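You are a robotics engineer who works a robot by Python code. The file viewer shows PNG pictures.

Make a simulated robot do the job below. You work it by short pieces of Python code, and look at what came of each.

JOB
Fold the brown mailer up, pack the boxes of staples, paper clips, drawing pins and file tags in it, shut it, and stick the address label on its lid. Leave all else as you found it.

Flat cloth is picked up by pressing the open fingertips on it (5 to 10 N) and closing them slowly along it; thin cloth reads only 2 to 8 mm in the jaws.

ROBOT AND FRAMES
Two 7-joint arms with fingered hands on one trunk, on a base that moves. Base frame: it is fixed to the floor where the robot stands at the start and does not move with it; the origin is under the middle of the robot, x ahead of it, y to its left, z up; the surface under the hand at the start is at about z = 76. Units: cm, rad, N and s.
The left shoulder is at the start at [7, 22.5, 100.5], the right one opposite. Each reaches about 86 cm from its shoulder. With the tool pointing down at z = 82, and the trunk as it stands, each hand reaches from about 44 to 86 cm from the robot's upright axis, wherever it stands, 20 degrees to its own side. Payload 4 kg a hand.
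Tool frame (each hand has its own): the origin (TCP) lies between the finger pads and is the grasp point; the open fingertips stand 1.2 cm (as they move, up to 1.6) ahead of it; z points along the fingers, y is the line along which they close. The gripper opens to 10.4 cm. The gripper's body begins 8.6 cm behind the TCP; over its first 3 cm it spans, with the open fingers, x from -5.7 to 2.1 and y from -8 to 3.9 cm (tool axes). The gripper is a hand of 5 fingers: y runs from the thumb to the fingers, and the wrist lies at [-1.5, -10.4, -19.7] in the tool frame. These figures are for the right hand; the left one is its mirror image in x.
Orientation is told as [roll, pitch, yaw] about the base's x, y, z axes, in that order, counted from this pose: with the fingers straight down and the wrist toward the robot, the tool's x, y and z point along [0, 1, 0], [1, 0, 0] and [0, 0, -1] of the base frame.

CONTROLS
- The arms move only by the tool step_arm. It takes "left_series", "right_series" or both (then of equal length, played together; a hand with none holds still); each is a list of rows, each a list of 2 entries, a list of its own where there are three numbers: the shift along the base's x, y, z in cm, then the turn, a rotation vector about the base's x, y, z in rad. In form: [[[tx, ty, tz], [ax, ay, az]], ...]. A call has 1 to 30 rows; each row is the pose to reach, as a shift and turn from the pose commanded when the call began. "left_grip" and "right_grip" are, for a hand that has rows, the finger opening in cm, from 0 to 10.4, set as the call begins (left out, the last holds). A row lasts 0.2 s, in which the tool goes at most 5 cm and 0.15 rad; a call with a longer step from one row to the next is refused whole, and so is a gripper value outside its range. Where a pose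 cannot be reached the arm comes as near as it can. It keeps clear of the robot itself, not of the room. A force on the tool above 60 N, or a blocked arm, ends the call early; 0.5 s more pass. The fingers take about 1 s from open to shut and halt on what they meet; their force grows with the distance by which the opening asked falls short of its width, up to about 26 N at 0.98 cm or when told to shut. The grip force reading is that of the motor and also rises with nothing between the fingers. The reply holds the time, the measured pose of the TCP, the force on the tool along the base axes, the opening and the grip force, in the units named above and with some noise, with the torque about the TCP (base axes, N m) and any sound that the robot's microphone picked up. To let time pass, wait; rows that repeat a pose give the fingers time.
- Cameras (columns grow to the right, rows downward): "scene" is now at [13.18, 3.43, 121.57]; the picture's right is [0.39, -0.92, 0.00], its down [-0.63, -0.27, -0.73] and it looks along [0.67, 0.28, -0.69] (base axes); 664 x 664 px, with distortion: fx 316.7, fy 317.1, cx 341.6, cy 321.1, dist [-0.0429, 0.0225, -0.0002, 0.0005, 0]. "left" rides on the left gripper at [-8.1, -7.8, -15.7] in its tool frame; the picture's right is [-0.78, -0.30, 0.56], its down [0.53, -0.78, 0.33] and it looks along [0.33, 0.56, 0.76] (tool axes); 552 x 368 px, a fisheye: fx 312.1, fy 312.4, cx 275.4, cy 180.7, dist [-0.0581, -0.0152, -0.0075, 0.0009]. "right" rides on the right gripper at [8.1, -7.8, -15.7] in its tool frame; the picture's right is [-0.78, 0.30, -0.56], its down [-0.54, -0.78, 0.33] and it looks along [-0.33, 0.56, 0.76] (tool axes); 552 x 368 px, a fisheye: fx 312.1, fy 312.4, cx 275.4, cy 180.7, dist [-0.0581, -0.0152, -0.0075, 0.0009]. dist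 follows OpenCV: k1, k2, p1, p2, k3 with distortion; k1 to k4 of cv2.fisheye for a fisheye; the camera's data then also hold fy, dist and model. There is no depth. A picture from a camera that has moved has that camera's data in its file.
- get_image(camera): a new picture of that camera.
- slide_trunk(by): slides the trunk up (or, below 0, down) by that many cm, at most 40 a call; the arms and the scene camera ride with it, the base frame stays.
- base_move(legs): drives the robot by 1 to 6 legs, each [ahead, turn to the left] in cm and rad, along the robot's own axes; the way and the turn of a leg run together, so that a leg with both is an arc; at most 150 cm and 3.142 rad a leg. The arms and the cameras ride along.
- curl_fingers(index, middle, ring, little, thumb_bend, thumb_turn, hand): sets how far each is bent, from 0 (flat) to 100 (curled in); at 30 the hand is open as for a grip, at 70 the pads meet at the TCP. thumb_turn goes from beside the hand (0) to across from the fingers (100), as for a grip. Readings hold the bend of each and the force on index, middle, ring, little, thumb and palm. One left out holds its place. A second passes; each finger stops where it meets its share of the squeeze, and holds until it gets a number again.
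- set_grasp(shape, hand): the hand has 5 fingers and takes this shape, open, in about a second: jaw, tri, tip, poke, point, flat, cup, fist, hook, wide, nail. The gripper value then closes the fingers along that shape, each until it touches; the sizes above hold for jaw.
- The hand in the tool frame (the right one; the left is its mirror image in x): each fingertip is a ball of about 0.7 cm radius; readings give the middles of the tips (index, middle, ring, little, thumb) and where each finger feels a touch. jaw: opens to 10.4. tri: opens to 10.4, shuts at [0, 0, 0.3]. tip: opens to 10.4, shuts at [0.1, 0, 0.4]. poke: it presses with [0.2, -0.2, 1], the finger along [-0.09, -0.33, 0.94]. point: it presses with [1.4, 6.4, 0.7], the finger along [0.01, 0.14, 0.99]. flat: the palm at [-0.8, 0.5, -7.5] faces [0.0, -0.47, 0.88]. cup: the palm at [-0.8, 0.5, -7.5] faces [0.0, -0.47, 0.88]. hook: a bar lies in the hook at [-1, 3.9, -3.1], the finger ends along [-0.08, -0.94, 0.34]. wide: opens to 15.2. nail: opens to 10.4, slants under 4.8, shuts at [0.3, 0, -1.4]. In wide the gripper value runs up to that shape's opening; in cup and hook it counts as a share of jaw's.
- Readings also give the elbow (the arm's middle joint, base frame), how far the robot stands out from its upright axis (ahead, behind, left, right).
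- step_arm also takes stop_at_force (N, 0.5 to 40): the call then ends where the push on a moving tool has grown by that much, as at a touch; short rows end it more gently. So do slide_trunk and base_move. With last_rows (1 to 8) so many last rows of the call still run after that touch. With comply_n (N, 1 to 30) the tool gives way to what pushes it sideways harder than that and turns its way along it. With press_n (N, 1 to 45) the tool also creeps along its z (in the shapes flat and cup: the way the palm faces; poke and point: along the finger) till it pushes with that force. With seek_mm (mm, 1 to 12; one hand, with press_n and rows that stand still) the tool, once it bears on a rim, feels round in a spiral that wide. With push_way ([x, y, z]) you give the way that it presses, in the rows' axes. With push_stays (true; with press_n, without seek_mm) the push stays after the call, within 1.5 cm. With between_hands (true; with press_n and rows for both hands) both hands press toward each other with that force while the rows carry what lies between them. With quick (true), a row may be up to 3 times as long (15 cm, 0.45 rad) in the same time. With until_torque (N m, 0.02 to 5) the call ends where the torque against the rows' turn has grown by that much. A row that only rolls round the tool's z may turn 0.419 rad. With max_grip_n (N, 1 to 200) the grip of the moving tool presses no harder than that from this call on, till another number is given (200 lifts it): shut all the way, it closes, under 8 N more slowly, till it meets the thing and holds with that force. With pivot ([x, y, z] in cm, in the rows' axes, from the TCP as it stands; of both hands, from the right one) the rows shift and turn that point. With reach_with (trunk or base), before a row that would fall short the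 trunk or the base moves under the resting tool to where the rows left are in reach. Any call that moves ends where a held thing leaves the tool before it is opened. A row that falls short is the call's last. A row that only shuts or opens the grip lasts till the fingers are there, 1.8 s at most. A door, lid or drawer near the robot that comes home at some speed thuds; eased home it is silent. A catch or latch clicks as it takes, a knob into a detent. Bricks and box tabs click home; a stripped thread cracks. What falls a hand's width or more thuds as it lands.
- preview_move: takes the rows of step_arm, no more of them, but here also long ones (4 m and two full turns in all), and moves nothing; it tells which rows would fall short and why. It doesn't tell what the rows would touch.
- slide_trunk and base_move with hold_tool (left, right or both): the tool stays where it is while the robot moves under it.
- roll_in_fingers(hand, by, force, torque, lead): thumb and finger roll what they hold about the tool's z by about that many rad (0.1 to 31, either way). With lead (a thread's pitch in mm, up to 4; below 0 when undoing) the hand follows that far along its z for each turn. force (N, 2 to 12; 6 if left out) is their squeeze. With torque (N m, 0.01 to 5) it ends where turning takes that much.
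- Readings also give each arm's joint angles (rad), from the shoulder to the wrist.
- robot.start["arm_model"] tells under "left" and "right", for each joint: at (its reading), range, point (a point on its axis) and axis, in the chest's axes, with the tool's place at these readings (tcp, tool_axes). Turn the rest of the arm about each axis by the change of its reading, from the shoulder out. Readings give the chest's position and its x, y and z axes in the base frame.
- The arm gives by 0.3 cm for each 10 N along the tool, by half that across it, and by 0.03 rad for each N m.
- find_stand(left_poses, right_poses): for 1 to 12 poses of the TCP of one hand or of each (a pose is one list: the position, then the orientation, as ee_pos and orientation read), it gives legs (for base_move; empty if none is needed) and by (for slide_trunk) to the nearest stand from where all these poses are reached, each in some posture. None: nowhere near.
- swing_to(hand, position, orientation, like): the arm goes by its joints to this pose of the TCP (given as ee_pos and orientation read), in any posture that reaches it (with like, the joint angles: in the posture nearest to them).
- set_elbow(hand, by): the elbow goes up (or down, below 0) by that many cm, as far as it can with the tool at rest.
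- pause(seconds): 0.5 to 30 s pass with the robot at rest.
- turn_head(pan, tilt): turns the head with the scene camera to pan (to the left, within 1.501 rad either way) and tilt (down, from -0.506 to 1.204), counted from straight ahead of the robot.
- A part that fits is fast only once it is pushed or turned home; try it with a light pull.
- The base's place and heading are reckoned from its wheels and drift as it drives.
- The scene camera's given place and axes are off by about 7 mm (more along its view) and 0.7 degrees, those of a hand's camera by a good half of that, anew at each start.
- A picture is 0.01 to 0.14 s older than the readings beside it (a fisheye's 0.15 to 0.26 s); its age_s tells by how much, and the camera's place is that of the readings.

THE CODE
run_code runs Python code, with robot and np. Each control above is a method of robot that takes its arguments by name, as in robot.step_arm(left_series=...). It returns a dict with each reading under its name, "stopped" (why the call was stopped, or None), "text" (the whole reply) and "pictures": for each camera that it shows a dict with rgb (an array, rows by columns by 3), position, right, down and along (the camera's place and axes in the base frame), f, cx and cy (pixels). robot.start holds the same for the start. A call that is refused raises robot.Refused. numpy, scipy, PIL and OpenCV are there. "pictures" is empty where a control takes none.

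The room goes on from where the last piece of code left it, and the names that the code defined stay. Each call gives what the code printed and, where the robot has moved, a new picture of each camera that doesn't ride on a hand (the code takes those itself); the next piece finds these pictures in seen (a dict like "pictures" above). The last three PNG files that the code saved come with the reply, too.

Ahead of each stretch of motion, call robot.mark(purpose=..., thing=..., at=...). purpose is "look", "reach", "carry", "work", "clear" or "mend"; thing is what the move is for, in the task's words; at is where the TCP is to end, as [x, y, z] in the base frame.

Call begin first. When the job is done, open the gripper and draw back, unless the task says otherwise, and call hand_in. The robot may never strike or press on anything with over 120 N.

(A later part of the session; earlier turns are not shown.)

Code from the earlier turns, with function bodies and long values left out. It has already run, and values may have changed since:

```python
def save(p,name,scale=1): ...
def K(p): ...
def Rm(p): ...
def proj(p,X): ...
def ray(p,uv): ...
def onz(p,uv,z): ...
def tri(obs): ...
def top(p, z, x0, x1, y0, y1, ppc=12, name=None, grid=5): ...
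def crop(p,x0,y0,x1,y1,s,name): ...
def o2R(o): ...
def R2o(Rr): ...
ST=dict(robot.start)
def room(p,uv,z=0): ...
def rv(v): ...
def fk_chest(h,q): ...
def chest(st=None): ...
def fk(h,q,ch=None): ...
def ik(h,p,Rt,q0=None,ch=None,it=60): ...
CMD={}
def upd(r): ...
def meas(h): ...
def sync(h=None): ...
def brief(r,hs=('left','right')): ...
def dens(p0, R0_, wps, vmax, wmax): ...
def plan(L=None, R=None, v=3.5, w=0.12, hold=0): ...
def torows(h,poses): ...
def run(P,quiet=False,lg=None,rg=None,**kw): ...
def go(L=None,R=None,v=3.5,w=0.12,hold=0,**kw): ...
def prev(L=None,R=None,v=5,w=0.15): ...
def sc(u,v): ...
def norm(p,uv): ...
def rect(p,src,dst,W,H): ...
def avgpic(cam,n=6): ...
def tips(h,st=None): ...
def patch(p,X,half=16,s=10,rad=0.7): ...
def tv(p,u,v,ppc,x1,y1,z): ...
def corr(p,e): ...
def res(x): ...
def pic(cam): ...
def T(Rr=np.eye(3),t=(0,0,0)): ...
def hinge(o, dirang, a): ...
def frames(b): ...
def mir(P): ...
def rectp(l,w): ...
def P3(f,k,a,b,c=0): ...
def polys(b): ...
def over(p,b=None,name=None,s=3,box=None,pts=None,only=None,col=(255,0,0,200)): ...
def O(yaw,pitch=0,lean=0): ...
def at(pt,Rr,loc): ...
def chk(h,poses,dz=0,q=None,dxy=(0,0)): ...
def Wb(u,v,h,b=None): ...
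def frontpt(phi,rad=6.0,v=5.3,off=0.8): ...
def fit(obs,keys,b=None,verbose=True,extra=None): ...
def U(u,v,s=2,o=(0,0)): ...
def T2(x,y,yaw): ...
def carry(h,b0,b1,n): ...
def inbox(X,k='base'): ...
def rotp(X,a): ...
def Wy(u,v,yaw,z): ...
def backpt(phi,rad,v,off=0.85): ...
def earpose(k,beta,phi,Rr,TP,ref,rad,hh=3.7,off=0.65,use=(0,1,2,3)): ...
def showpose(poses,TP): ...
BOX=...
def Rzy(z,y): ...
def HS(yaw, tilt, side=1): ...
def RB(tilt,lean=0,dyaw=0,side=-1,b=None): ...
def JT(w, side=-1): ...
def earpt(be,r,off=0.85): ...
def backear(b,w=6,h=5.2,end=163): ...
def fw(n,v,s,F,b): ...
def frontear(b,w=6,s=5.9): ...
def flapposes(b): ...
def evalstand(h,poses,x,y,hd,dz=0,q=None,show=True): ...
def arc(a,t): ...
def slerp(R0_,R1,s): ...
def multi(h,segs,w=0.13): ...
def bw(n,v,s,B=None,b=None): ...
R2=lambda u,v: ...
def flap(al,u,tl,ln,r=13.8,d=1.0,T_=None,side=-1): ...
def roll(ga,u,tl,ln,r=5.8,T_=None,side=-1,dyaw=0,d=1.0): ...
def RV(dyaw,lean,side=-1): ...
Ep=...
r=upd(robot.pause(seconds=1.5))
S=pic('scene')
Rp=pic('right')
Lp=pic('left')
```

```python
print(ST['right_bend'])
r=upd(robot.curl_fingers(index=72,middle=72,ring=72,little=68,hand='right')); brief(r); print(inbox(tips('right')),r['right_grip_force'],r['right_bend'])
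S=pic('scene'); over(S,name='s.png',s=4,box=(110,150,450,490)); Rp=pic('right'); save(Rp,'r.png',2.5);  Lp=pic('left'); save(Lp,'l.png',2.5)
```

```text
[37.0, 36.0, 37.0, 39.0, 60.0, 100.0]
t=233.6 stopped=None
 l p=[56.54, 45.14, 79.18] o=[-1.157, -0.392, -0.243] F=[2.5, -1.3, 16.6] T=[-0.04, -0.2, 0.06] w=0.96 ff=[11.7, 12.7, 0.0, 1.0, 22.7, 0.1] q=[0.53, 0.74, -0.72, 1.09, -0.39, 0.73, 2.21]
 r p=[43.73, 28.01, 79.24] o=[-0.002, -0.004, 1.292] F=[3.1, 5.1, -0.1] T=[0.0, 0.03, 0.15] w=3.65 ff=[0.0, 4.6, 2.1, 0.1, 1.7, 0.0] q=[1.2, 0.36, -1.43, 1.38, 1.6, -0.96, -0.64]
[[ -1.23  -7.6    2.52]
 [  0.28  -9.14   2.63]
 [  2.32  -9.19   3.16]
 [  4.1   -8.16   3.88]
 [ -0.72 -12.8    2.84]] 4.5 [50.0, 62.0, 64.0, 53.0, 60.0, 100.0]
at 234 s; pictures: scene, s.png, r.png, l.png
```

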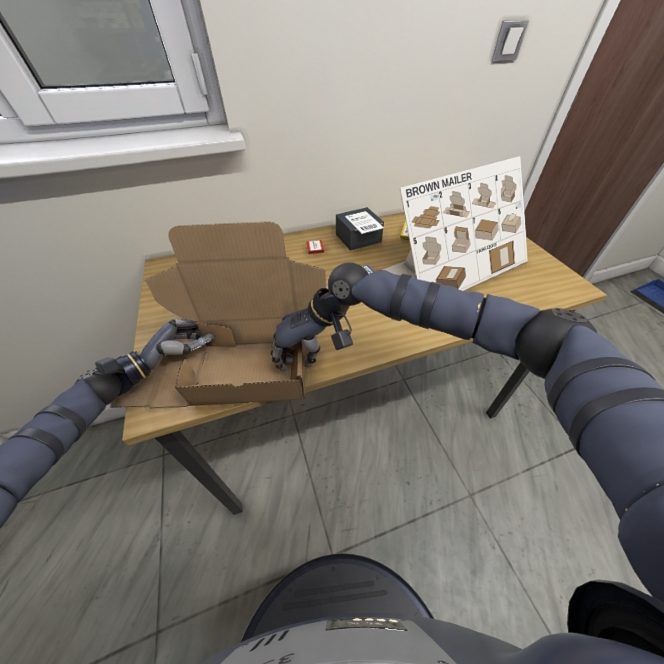

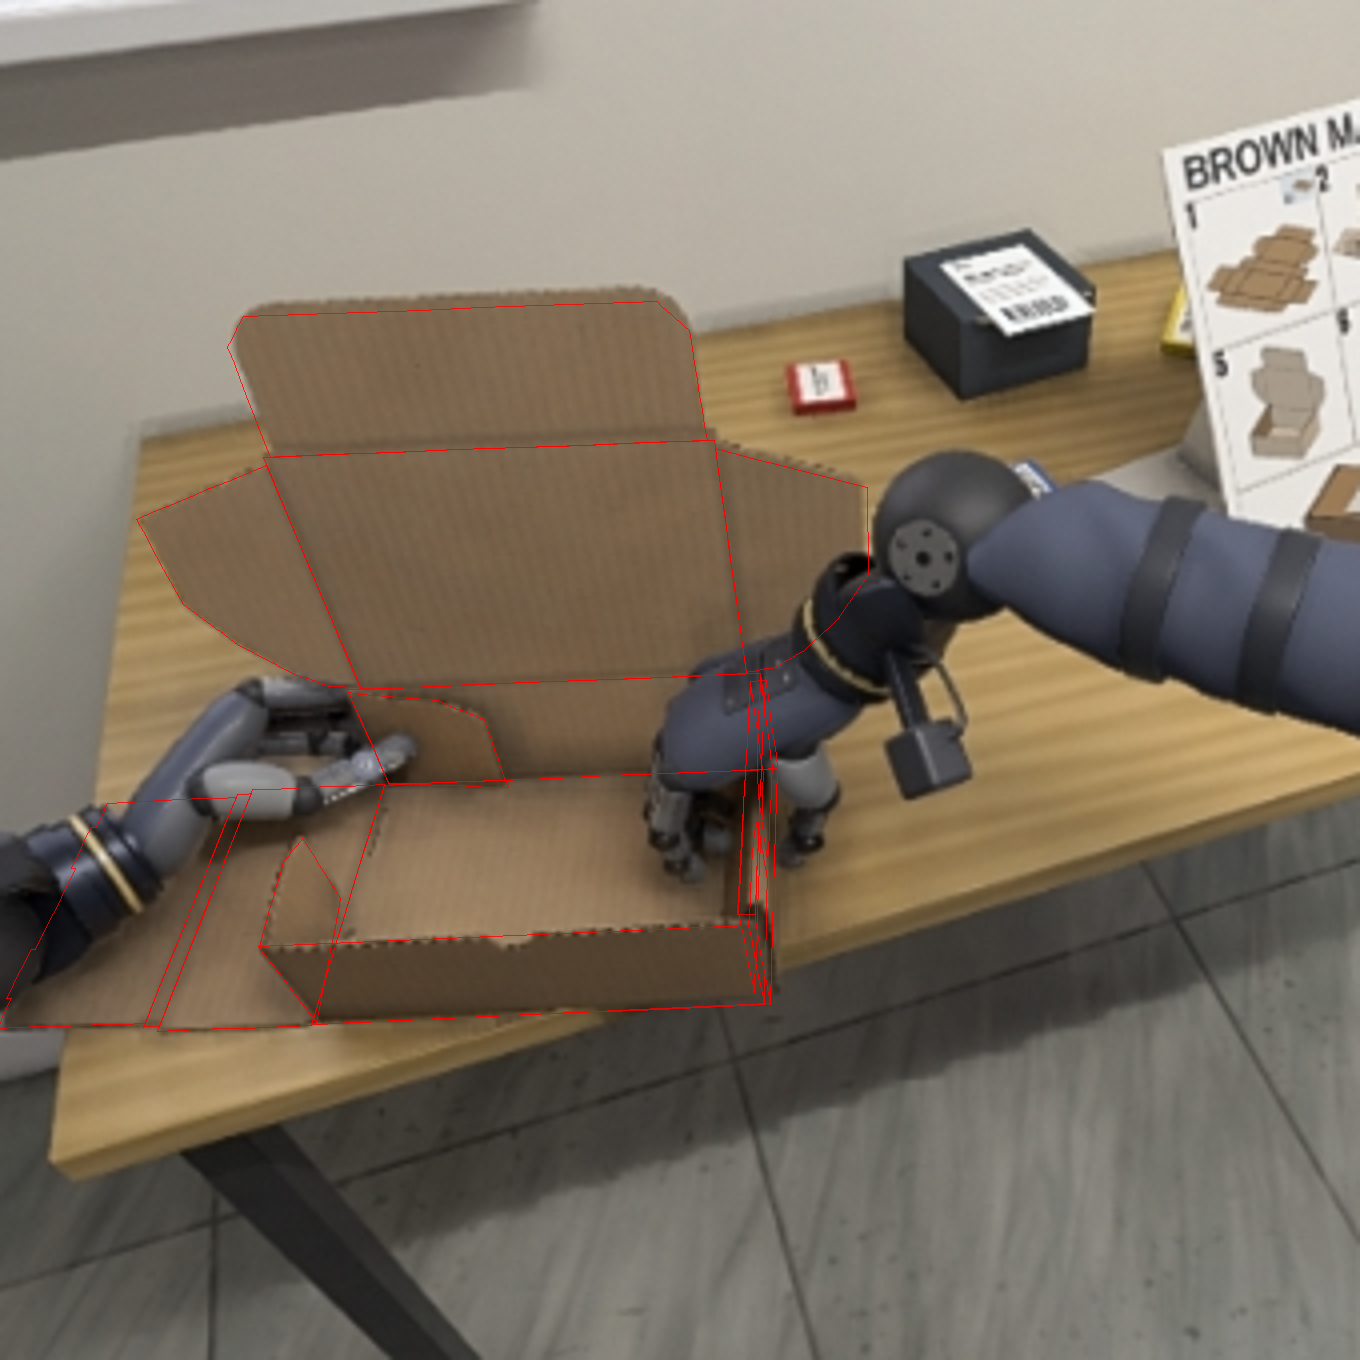

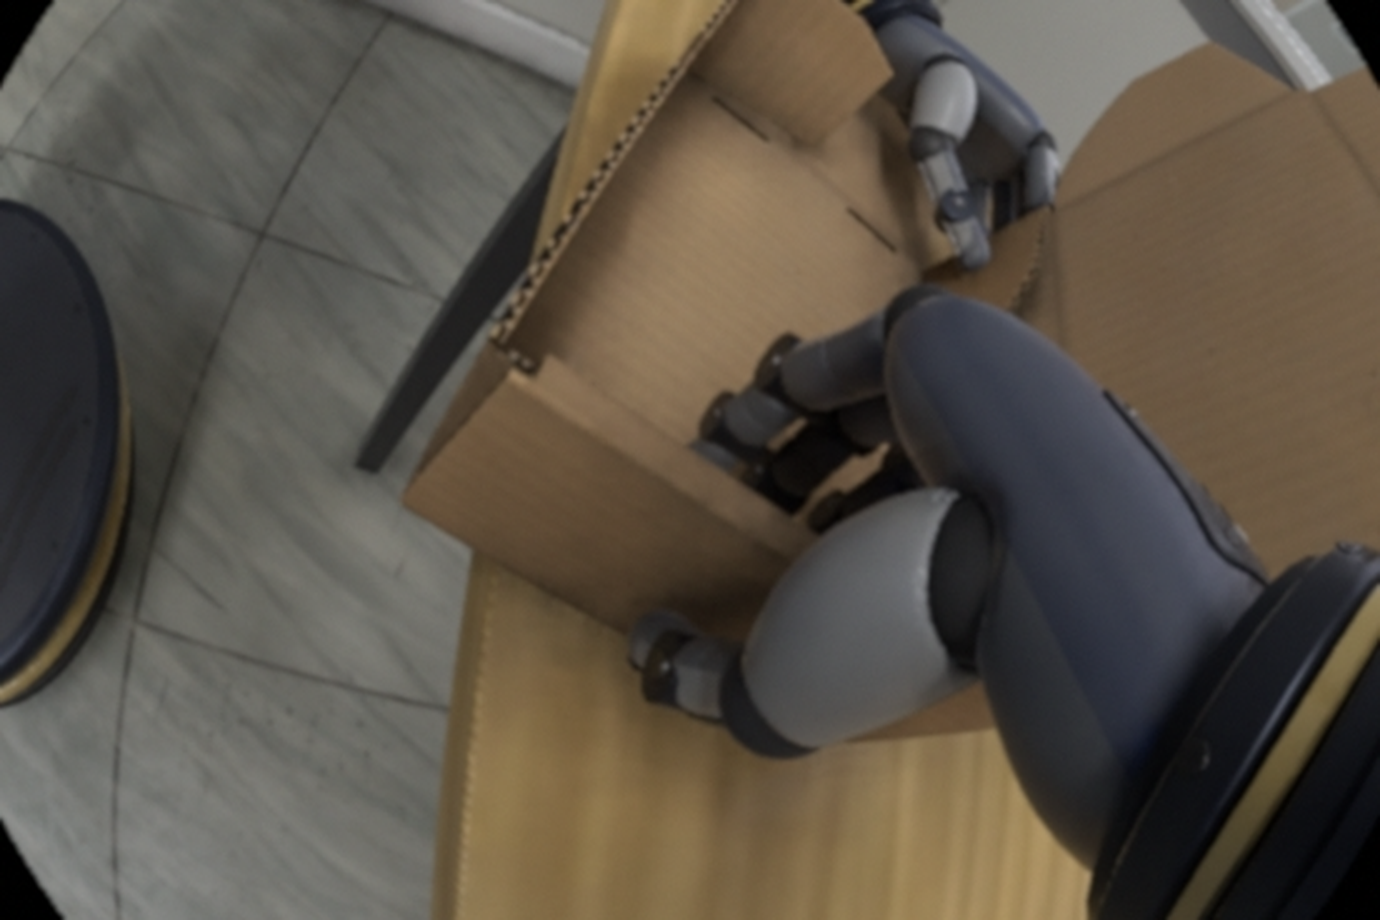

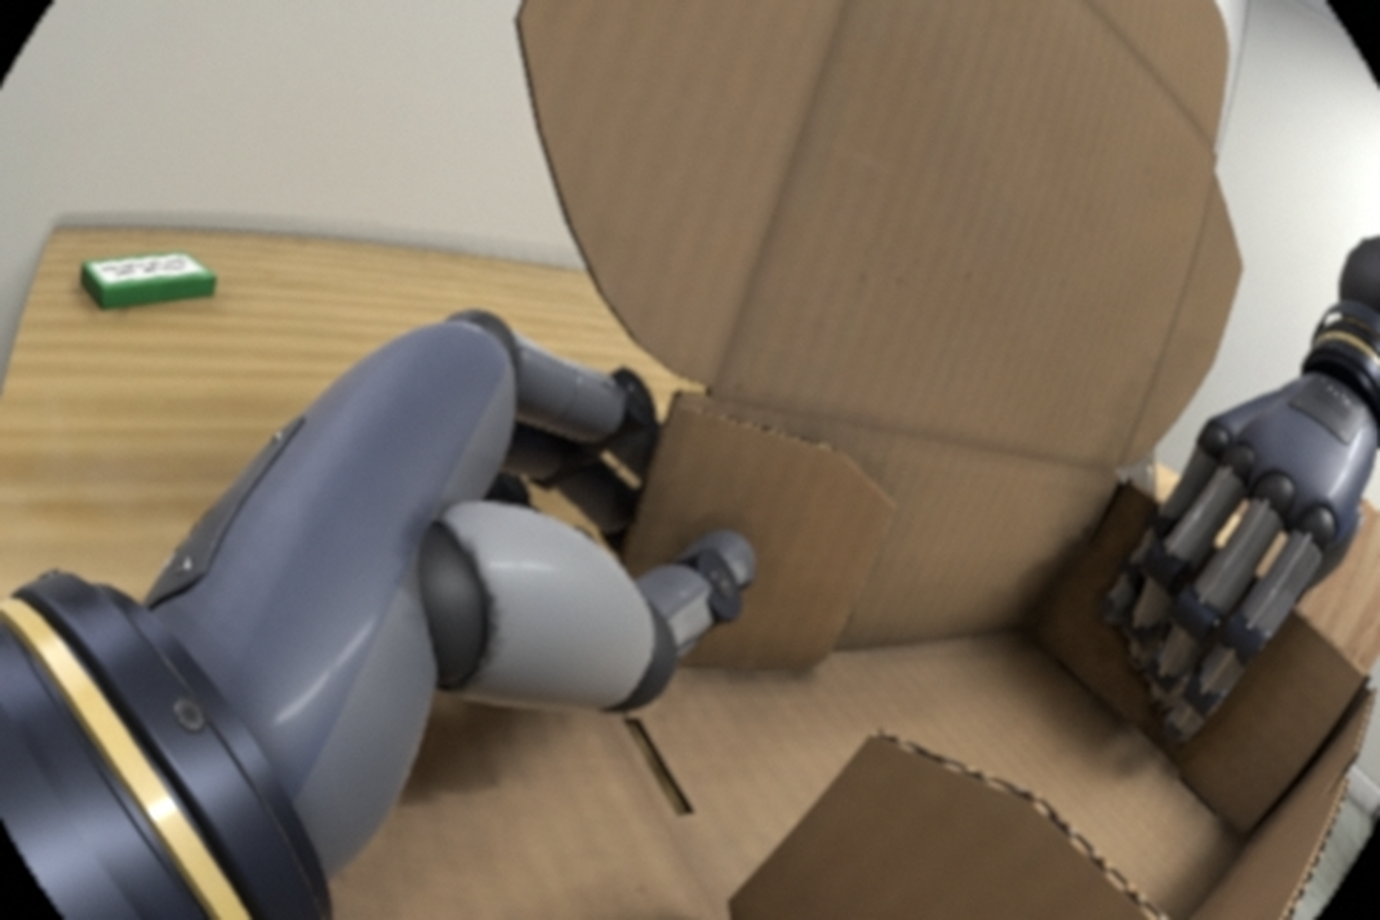

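```python
r=go(R=[CMD['right']],hold=6,rg=0); brief(r,['left']); print(inbox(tips('right')),r['right_grip_force'],r['right_bend'])
S=pic('scene'); over(S,name='s.png',s=4,box=(110,150,450,490)); Rp=pic('right'); save(Rp,'r.png',2.5);  Lp=pic('left'); save(Lp,'l.png',2.5)
```

```text
t=235.5 stopped=None
 r p=[43.5, 27.4, 79.0] o=[-0.002, 0.0, 1.289] F=[-4.4, -6.0, 1.0] T=[0.01, 0.02, 0.01] w=1.28 ff=[7.9, 4.4, 0.3, 0.0, 19.6, 0.1] q=[1.2, 0.37, -1.43, 1.39, 1.6, -0.96, -0.64]
 ! right joints allow a turn about the tool's z of: [3.491, -1.396]
t=235.5 stopped=None
 l p=[56.55, 45.17, 79.18] o=[-1.153, -0.392, -0.242] F=[3.4, 0.7, 15.5] T=[-0.07, -0.18, -0.02] w=0.99 ff=[10.7, 14.7, 0.0, 0.7, 23.1, 0.1] q=[0.53, 0.74, -0.72, 1.08, -0.39, 0.74, 2.21]
 ! right joints allow a turn about the tool's z of: [3.491, -1.396]
[[ -1.34 -10.52   2.59]
 [  0.35 -10.4    2.61]
 [  1.99 -10.31   3.  ]
 [  3.57 -10.33   3.98]
 [ -0.82 -12.38   2.7 ]] 26.4 [70.0, 69.0, 67.0, 68.0, 65.0, 100.0]
at 236 s; pictures: scene, s.png, r.png, l.png
```

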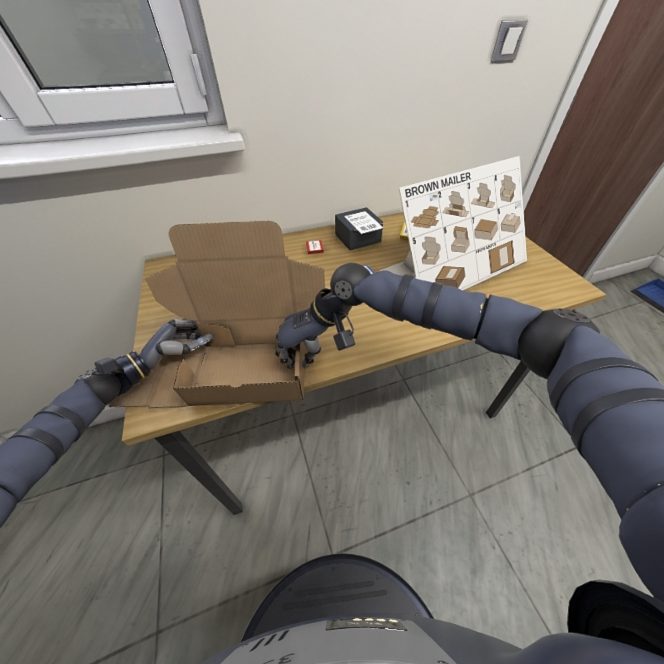

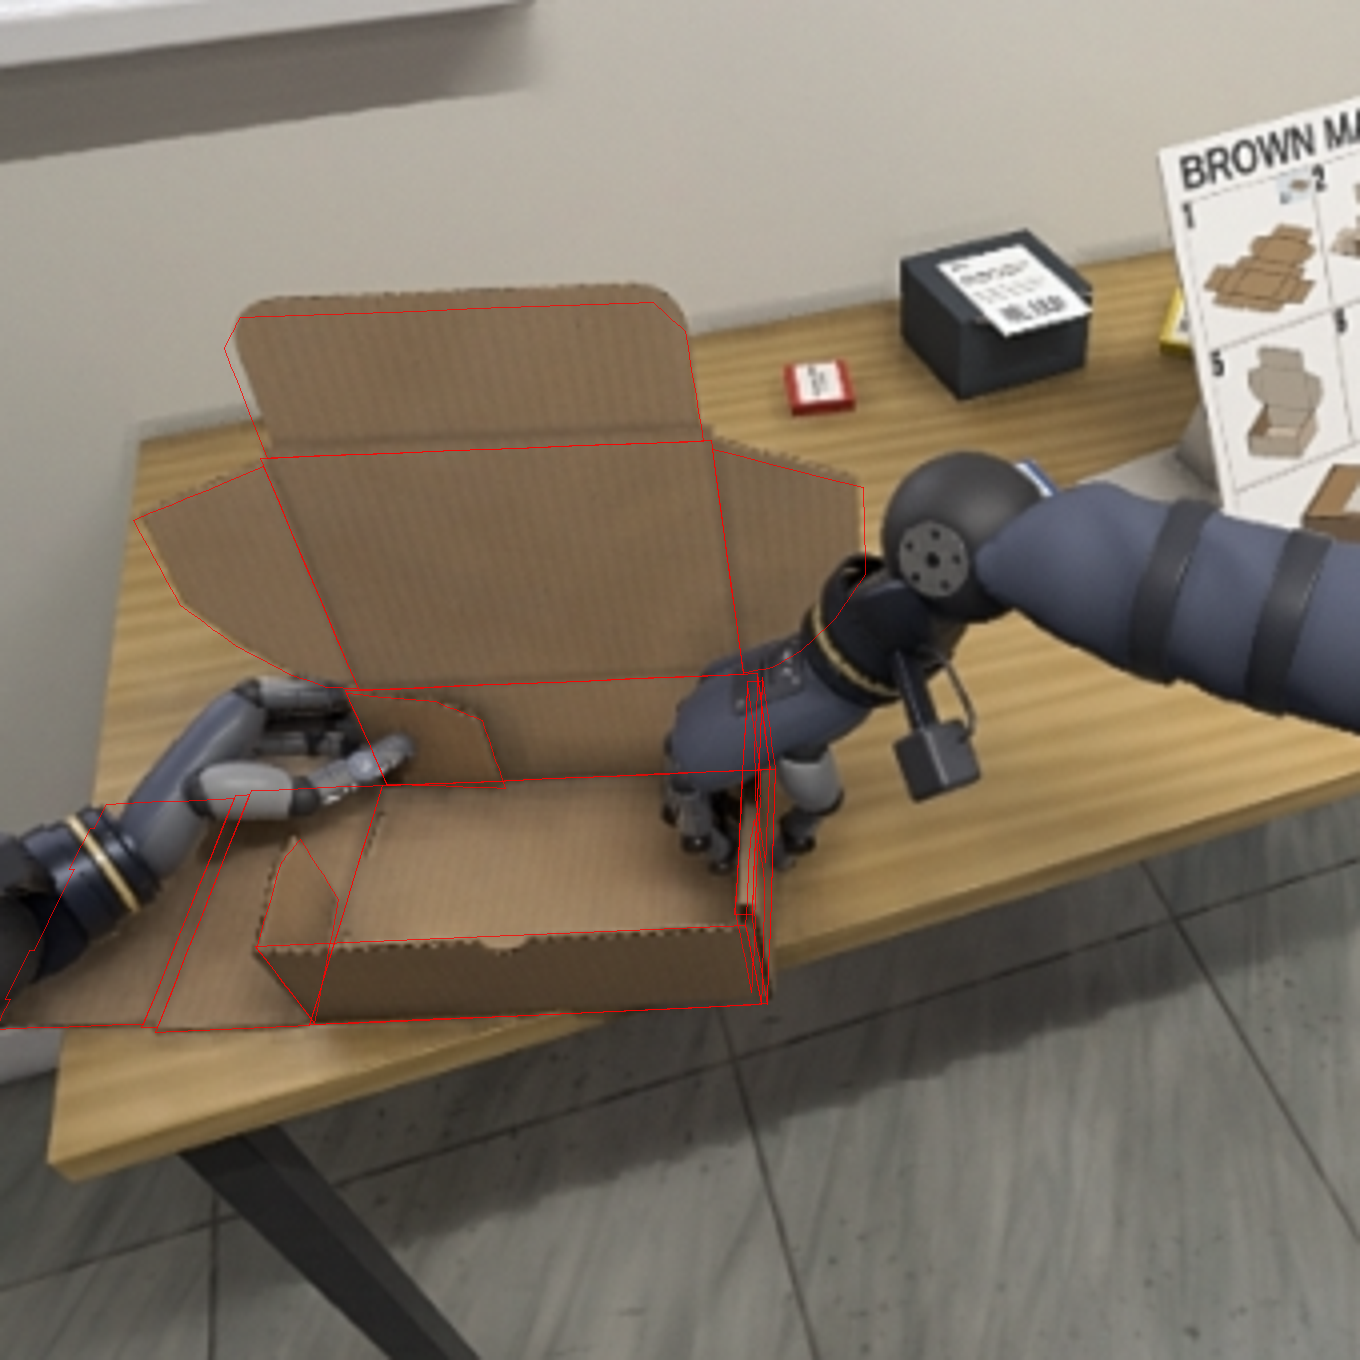

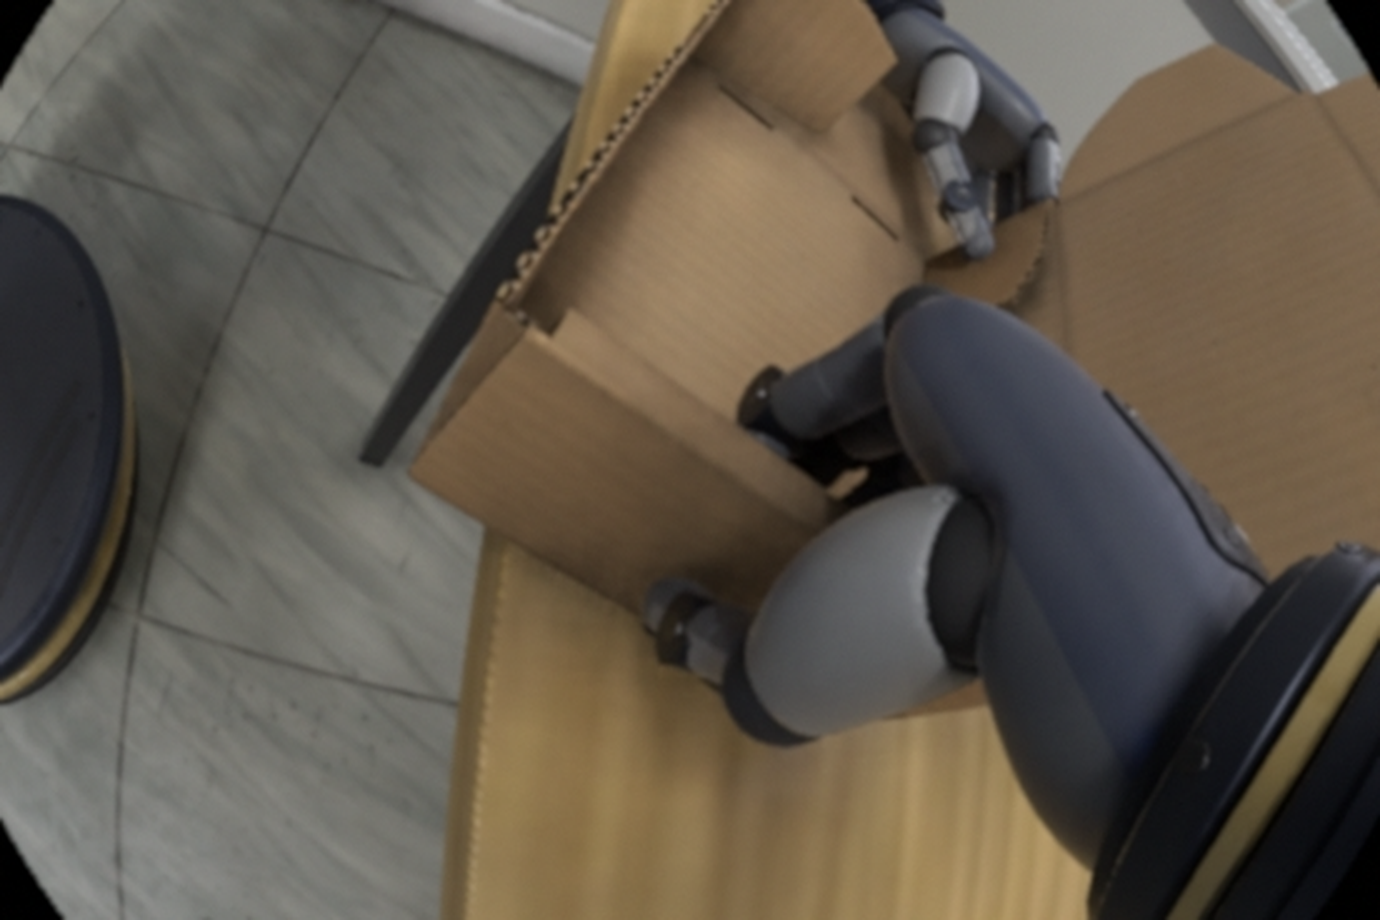

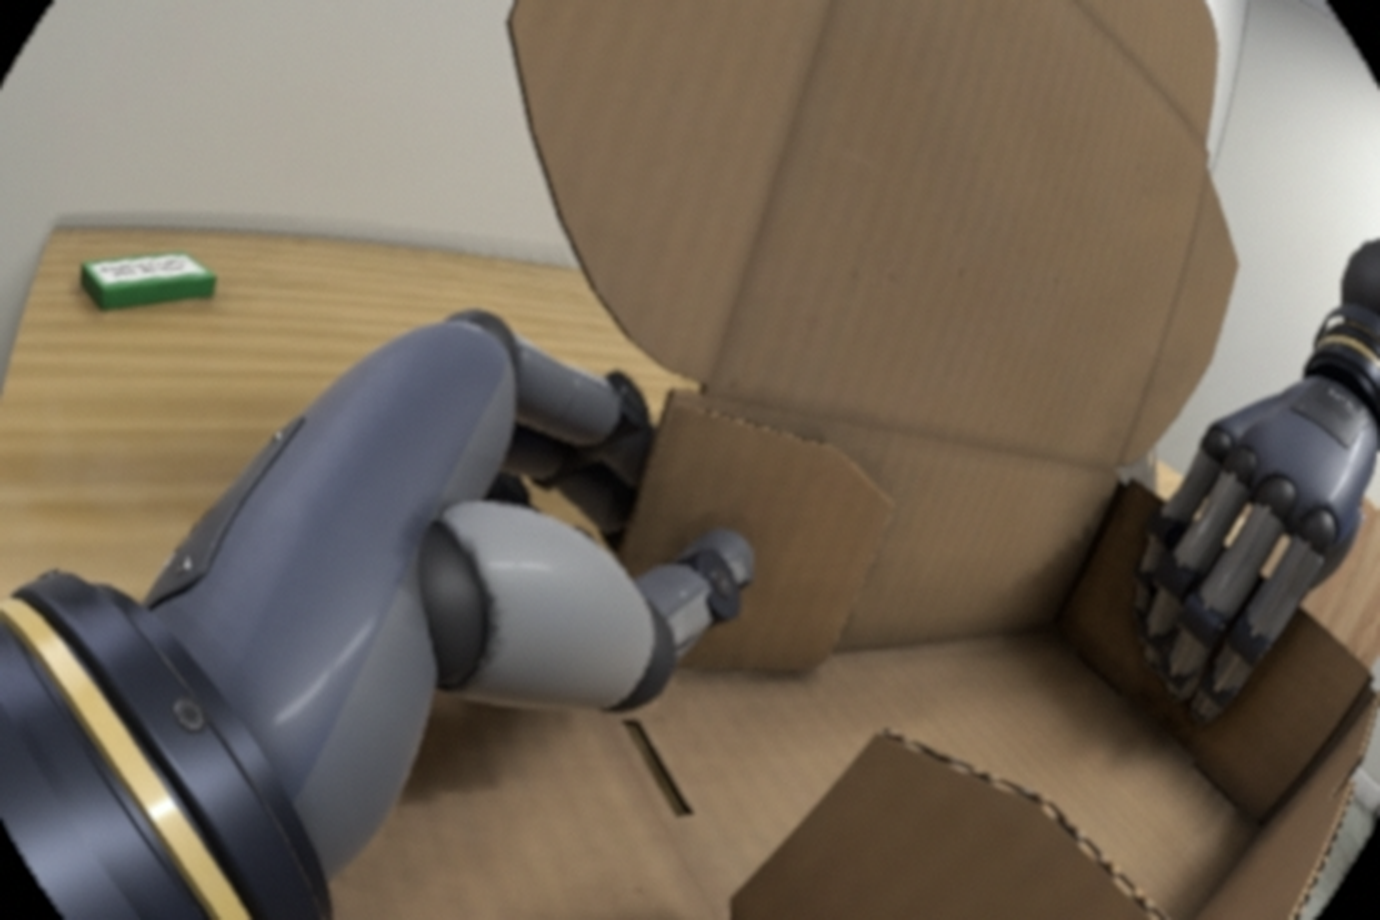

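```python
print(r['text']); print([k for k in r.keys()])
Lp=avgpic('left',6); crop(Lp,400,170,552,350,7,'l.png'); Rp=avgpic('right',6); crop(Rp,150,80,350,260,6,'r.png'); S=avgpic('scene',5); crop(S,270,310,330,410,12,'s.png')
```

```text
time_s: 235.5
left_ee_pos: [56.55, 45.17, 79.18]
left_orientation: [-1.153, -0.392, -0.242]
left_ft_force: [3.4, 0.7, 15.5]
left_mean force: [3.5, -0.25, 15.79]
left_still pressing with: 17
left_wrist_torque: [-0.07, -0.18, -0.02]
left_width: 0.99
left_grip_force: 25.9
left_shape: jaw
left_bend: [61.0, 66.0, 69.0, 69.0, 76.0, 99.0]
left_finger forces: [10.7, 14.7, 0.0, 0.7, 23.1, 0.1]
left_fingertips: [[-0.66, 1.86, 0.31], [0.93, 1.05, 0.48], [2.71, 0.94, 0.0], [4.24, 1.13, -1.32], [-0.88, 0.37, -0.22]]
left_touch: [[-0.84, 1.52, 0.32], [0.8, 0.77, 0.36], -, [4.6, 1.05, -0.64], [-0.59, 0.78, 0.14]]
left_joint angles: [0.534, 0.744, -0.721, 1.084, -0.387, 0.737, 2.206]
left_elbow: [21.45, 74.8, 91.45]
right_ee_pos: [43.5, 27.4, 79.0]
right_orientation: [-0.002, 0.0, 1.289]
right_ft_force: [-4.4, -6.0, 1.0]
right_mean force: [-0.9, -0.4, 0.53]
right_wrist_torque: [0.01, 0.02, 0.01]
right_width: 1.28
right_grip_force: 26.4
right_shape: jaw
right_bend: [70.0, 69.0, 67.0, 68.0, 65.0, 100.0]
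right_finger forces: [7.9, 4.4, 0.3, 0.0, 19.6, 0.1]
right_fingertips: [[0.63, 0.98, 0.21], [-1.06, 1.1, 0.19], [-2.7, 1.19, -0.19], [-4.28, 1.17, -1.17], [0.11, -0.88, 0.1]]
right_touch: [[0.49, 0.49, 0.22], [-1.12, 0.5, 0.23], -, -, [0.1, -0.38, 0.13]]
right_joint angles: [1.197, 0.368, -1.429, 1.389, 1.597, -0.963, -0.641]
right_elbow: [18.98, -3.38, 101.4]
right joints allow a turn about the tool's z of: [3.491, -1.396]
trunk travel left (down, up): [-61.9, 32.1]
robot x, y, heading: [-9.15, 37.03, -0.233]
stands out: [67.2, 27.0, 51.5, 39.8]
chest position: [-9.5, 36.63, 112.41]
chest axes: [[0.9733, -0.2295, 0.0018], [0.2295, 0.9733, 0.0013], [-0.002, -0.0009, 1.0]]
head pan, tilt: [-0.098, 0.801]
['stopped', 'text', 'time_s', 'left_ee_pos', 'left_orientation', 'left_ft_force', 'left_mean force', 'left_still pressing with', 'left_wrist_torque', 'left_width', 'left_grip_force', 'left_shape', 'left_bend', 'left_finger forces', 'left_fingertips', 'left_touch', 'left_joint angles', 'left_elbow', 'right_ee_pos', 'right_orientation', 'right_ft_force', 'right_mean force', 'right_wrist_torque', 'right_width', 'right_grip_force', 'right_shape', 'right_bend', 'right_finger forces', 'right_fingertips', 'right_touch', 'right_joint angles', 'right_elbow', "right joints allow a turn about the tool's z of", 'trunk travel left (down, up)', 'robot x, y, heading', 'stands out', 'chest position', 'chest axes', 'head pan, tilt', 'pictures']
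at 236 s; pictures: l.png, r.png, s.png
```

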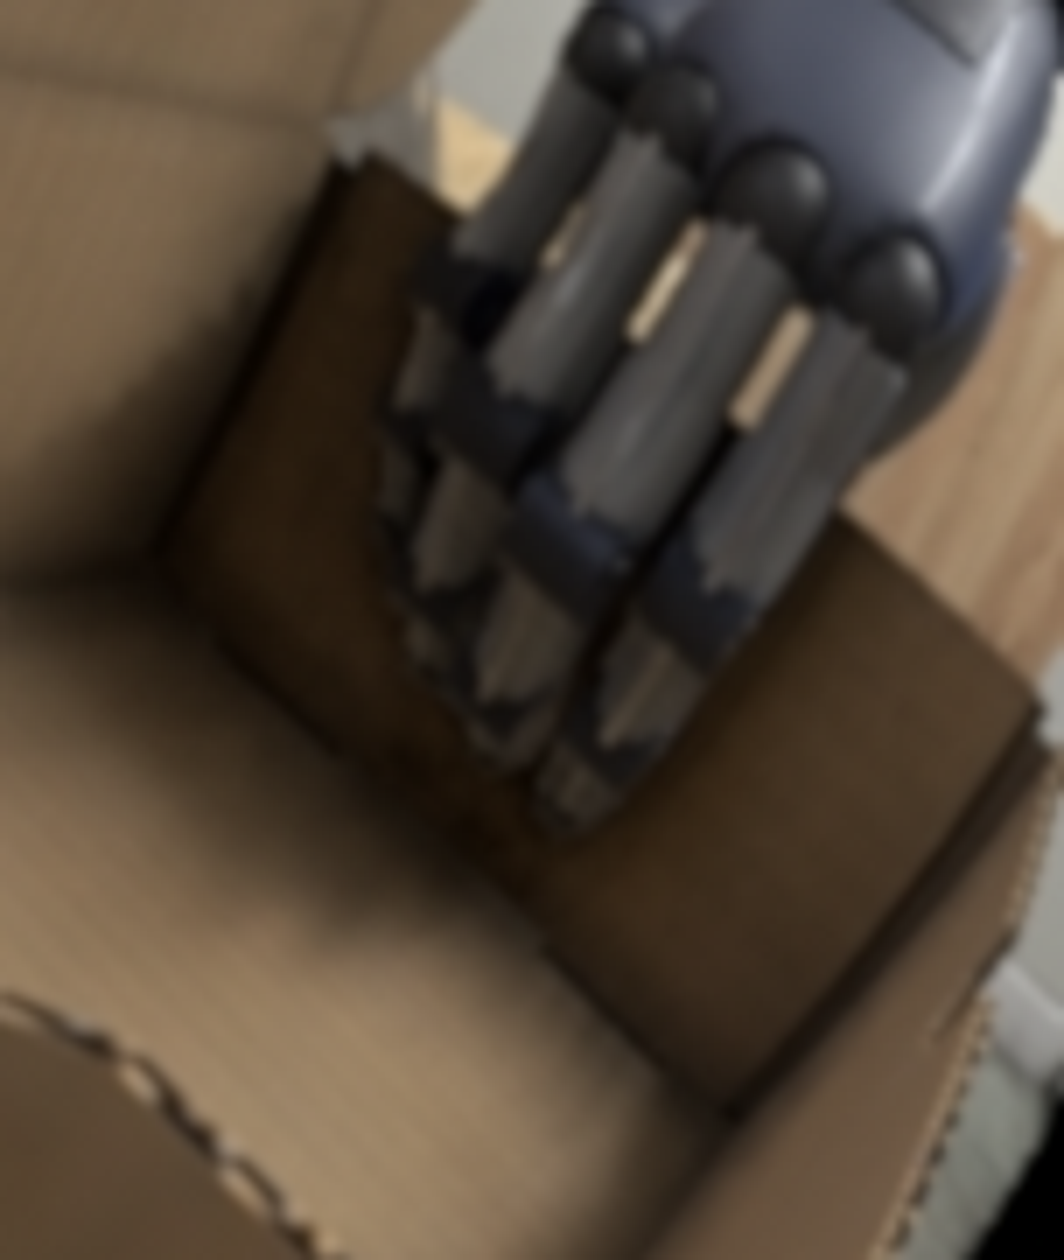

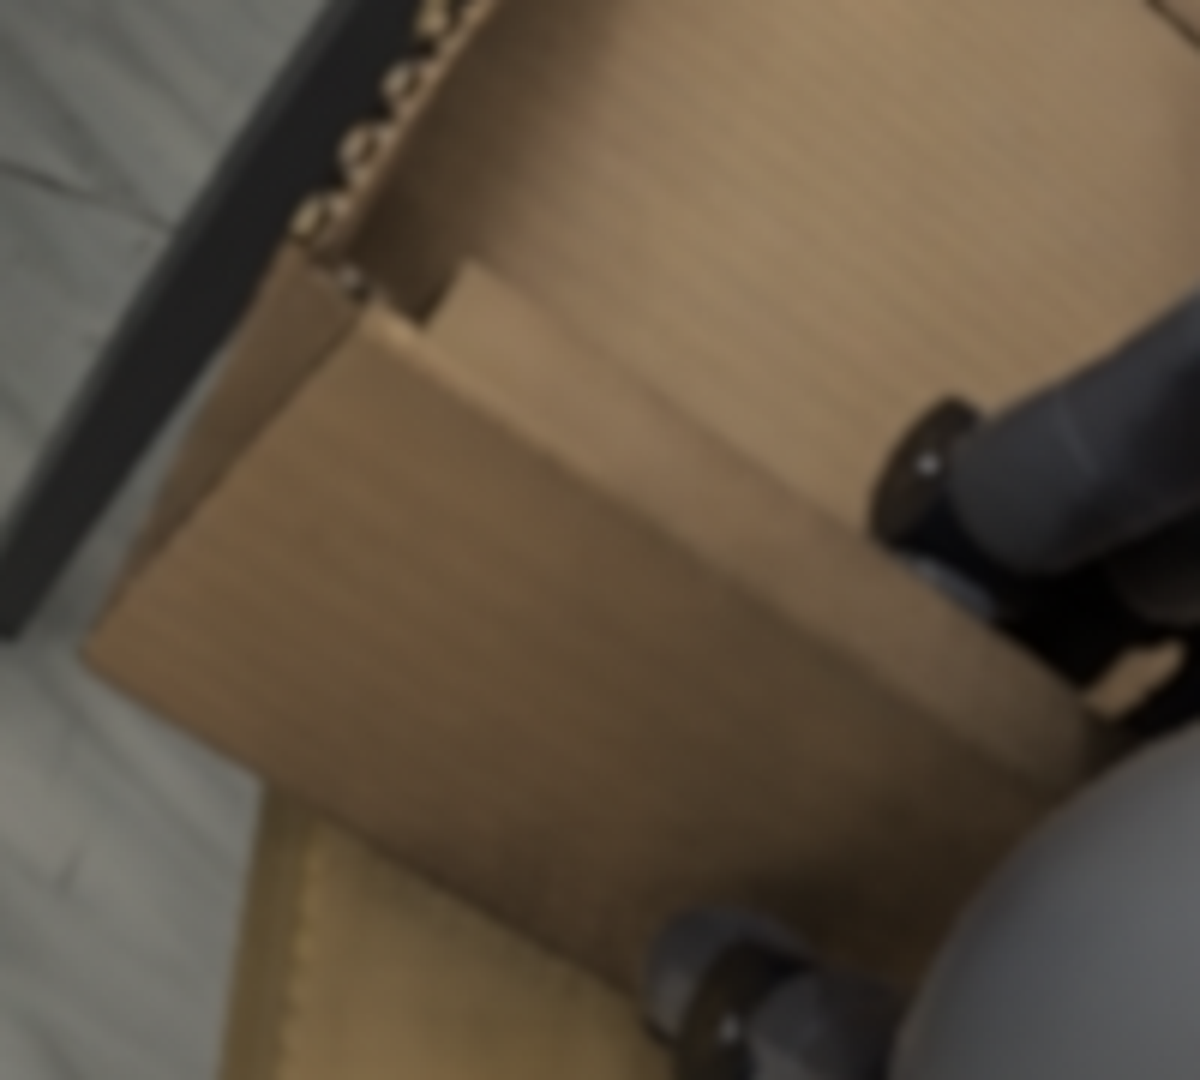

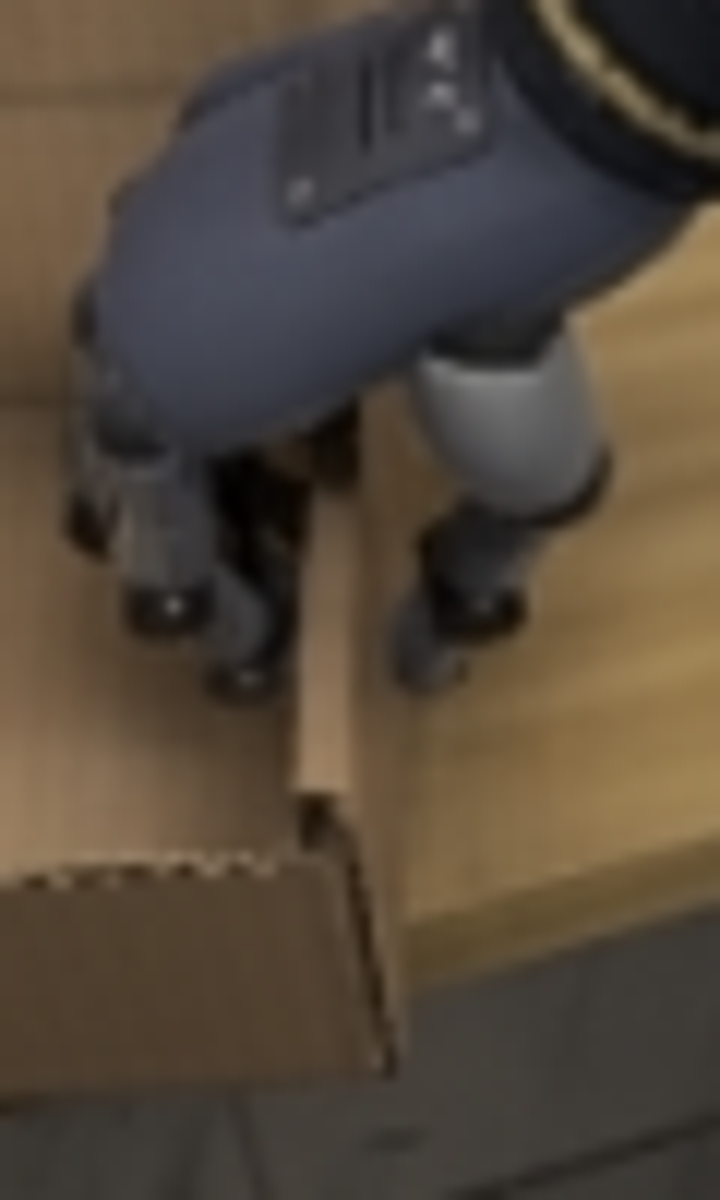

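```python
uR=lambda u,v:U(u,v,6,(150,80)); uS=lambda u,v:U(u,v,12,(270,310)); uL=lambda u,v:U(u,v,7,(400,170))
for nm,ob in [('strip inner',[(Rp,uR(470,260)),(S,uS(300,795)),(Lp,uL(1035,695))]),('strip outer',[(Rp,uR(425,335)),(S,uS(345,797))]),('front wall top',[(Rp,uR(290,240)),(S,uS(335,858))]),('foot outer',[(Rp,uR(85,655)),(S,uS(405,1065))]),('foot2',[(Lp,uL(735,1115)),(S,uS(330,900))])]:
    X,e=tri(ob); print(nm,inbox(X),np.round(e,2))
for nm,uv in [('front foot',(735,1115)),('tabF a',(545,955)),('tabF b',(668,1075)),('tabB a',(215,650)),('tabB b',(335,752)),('back foot',(155,570))]:
    print(nm,[inbox(onz(Lp,uL(*uv),z))[0].tolist() for z in (76.3,76.55)])
```

```text
strip inner [[ -7.21 -10.92   7.87]] [0.13 0.11 0.06]
strip outer [[ -7.31 -11.69   7.97]] [0.08 0.08]
front wall top [[ -8.42 -11.61   7.94]] [0.12 0.12]
foot outer [[ -7.76 -11.98   0.78]] [0.05 0.05]
foot2 [[ -6.19 -10.44   1.38]] [1.19 1.19]
front foot [[-7.24, -11.88, 0.1], [-7.21, -11.25, 0.35]]
tabF a [[-2.55, -10.87, 0.1], [-2.62, -10.26, 0.35]]
tabF b [[-5.71, -11.05, 0.1], [-5.71, -10.43, 0.35]]
tabB a [[5.28, -10.45, 0.1], [5.05, -9.84, 0.35]]
tabB b [[2.58, -10.79, 0.1], [2.41, -10.18, 0.35]]
back foot [[7.31, -11.19, 0.1], [7.04, -10.57, 0.35]]
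at 236 s; pictures: none, as the robot has not moved
```

```python
robot.mark(purpose='work',thing='right side wall of the mailer (seat the tabs)',at=list(CMD['right'][0].round(1)))
p0,R0_=CMD['right']
r=go(R=[(p0,R0_)],hold=4,press_n=16); print(inbox(tips('right'))); print([l for l in r['text'].split('\n') if 'sound' in l or 'click' in l or 'hear' in l])
Lp=avgpic('left',4); crop(Lp,400,170,552,350,7,'l.png'); Rp=avgpic('right',4); crop(Rp,150,80,350,260,6,'r.png')
```

```text
t=236.8 stopped=None
 r p=[43.55, 27.41, 78.93] o=[-0.006, -0.005, 1.289] F=[-7.8, -9.6, 15.9] T=[-0.05, 0.0, 0.08] w=1.28 ff=[8.9, 4.7, 1.7, 0.1, 26.0, 0.0] q=[1.19, 0.36, -1.42, 1.38, 1.6, -0.96, -0.65]
 ! right joints allow a turn about the tool's z of: [3.491, -1.396]
[[ -1.26 -10.53   2.56]
 [  0.4  -10.54   2.53]
 [  2.03 -10.43   2.89]
 [  3.61 -10.31   3.93]
 [ -0.77 -12.35   2.62]]
[]
at 237 s; pictures: scene, l.png, r.png
```

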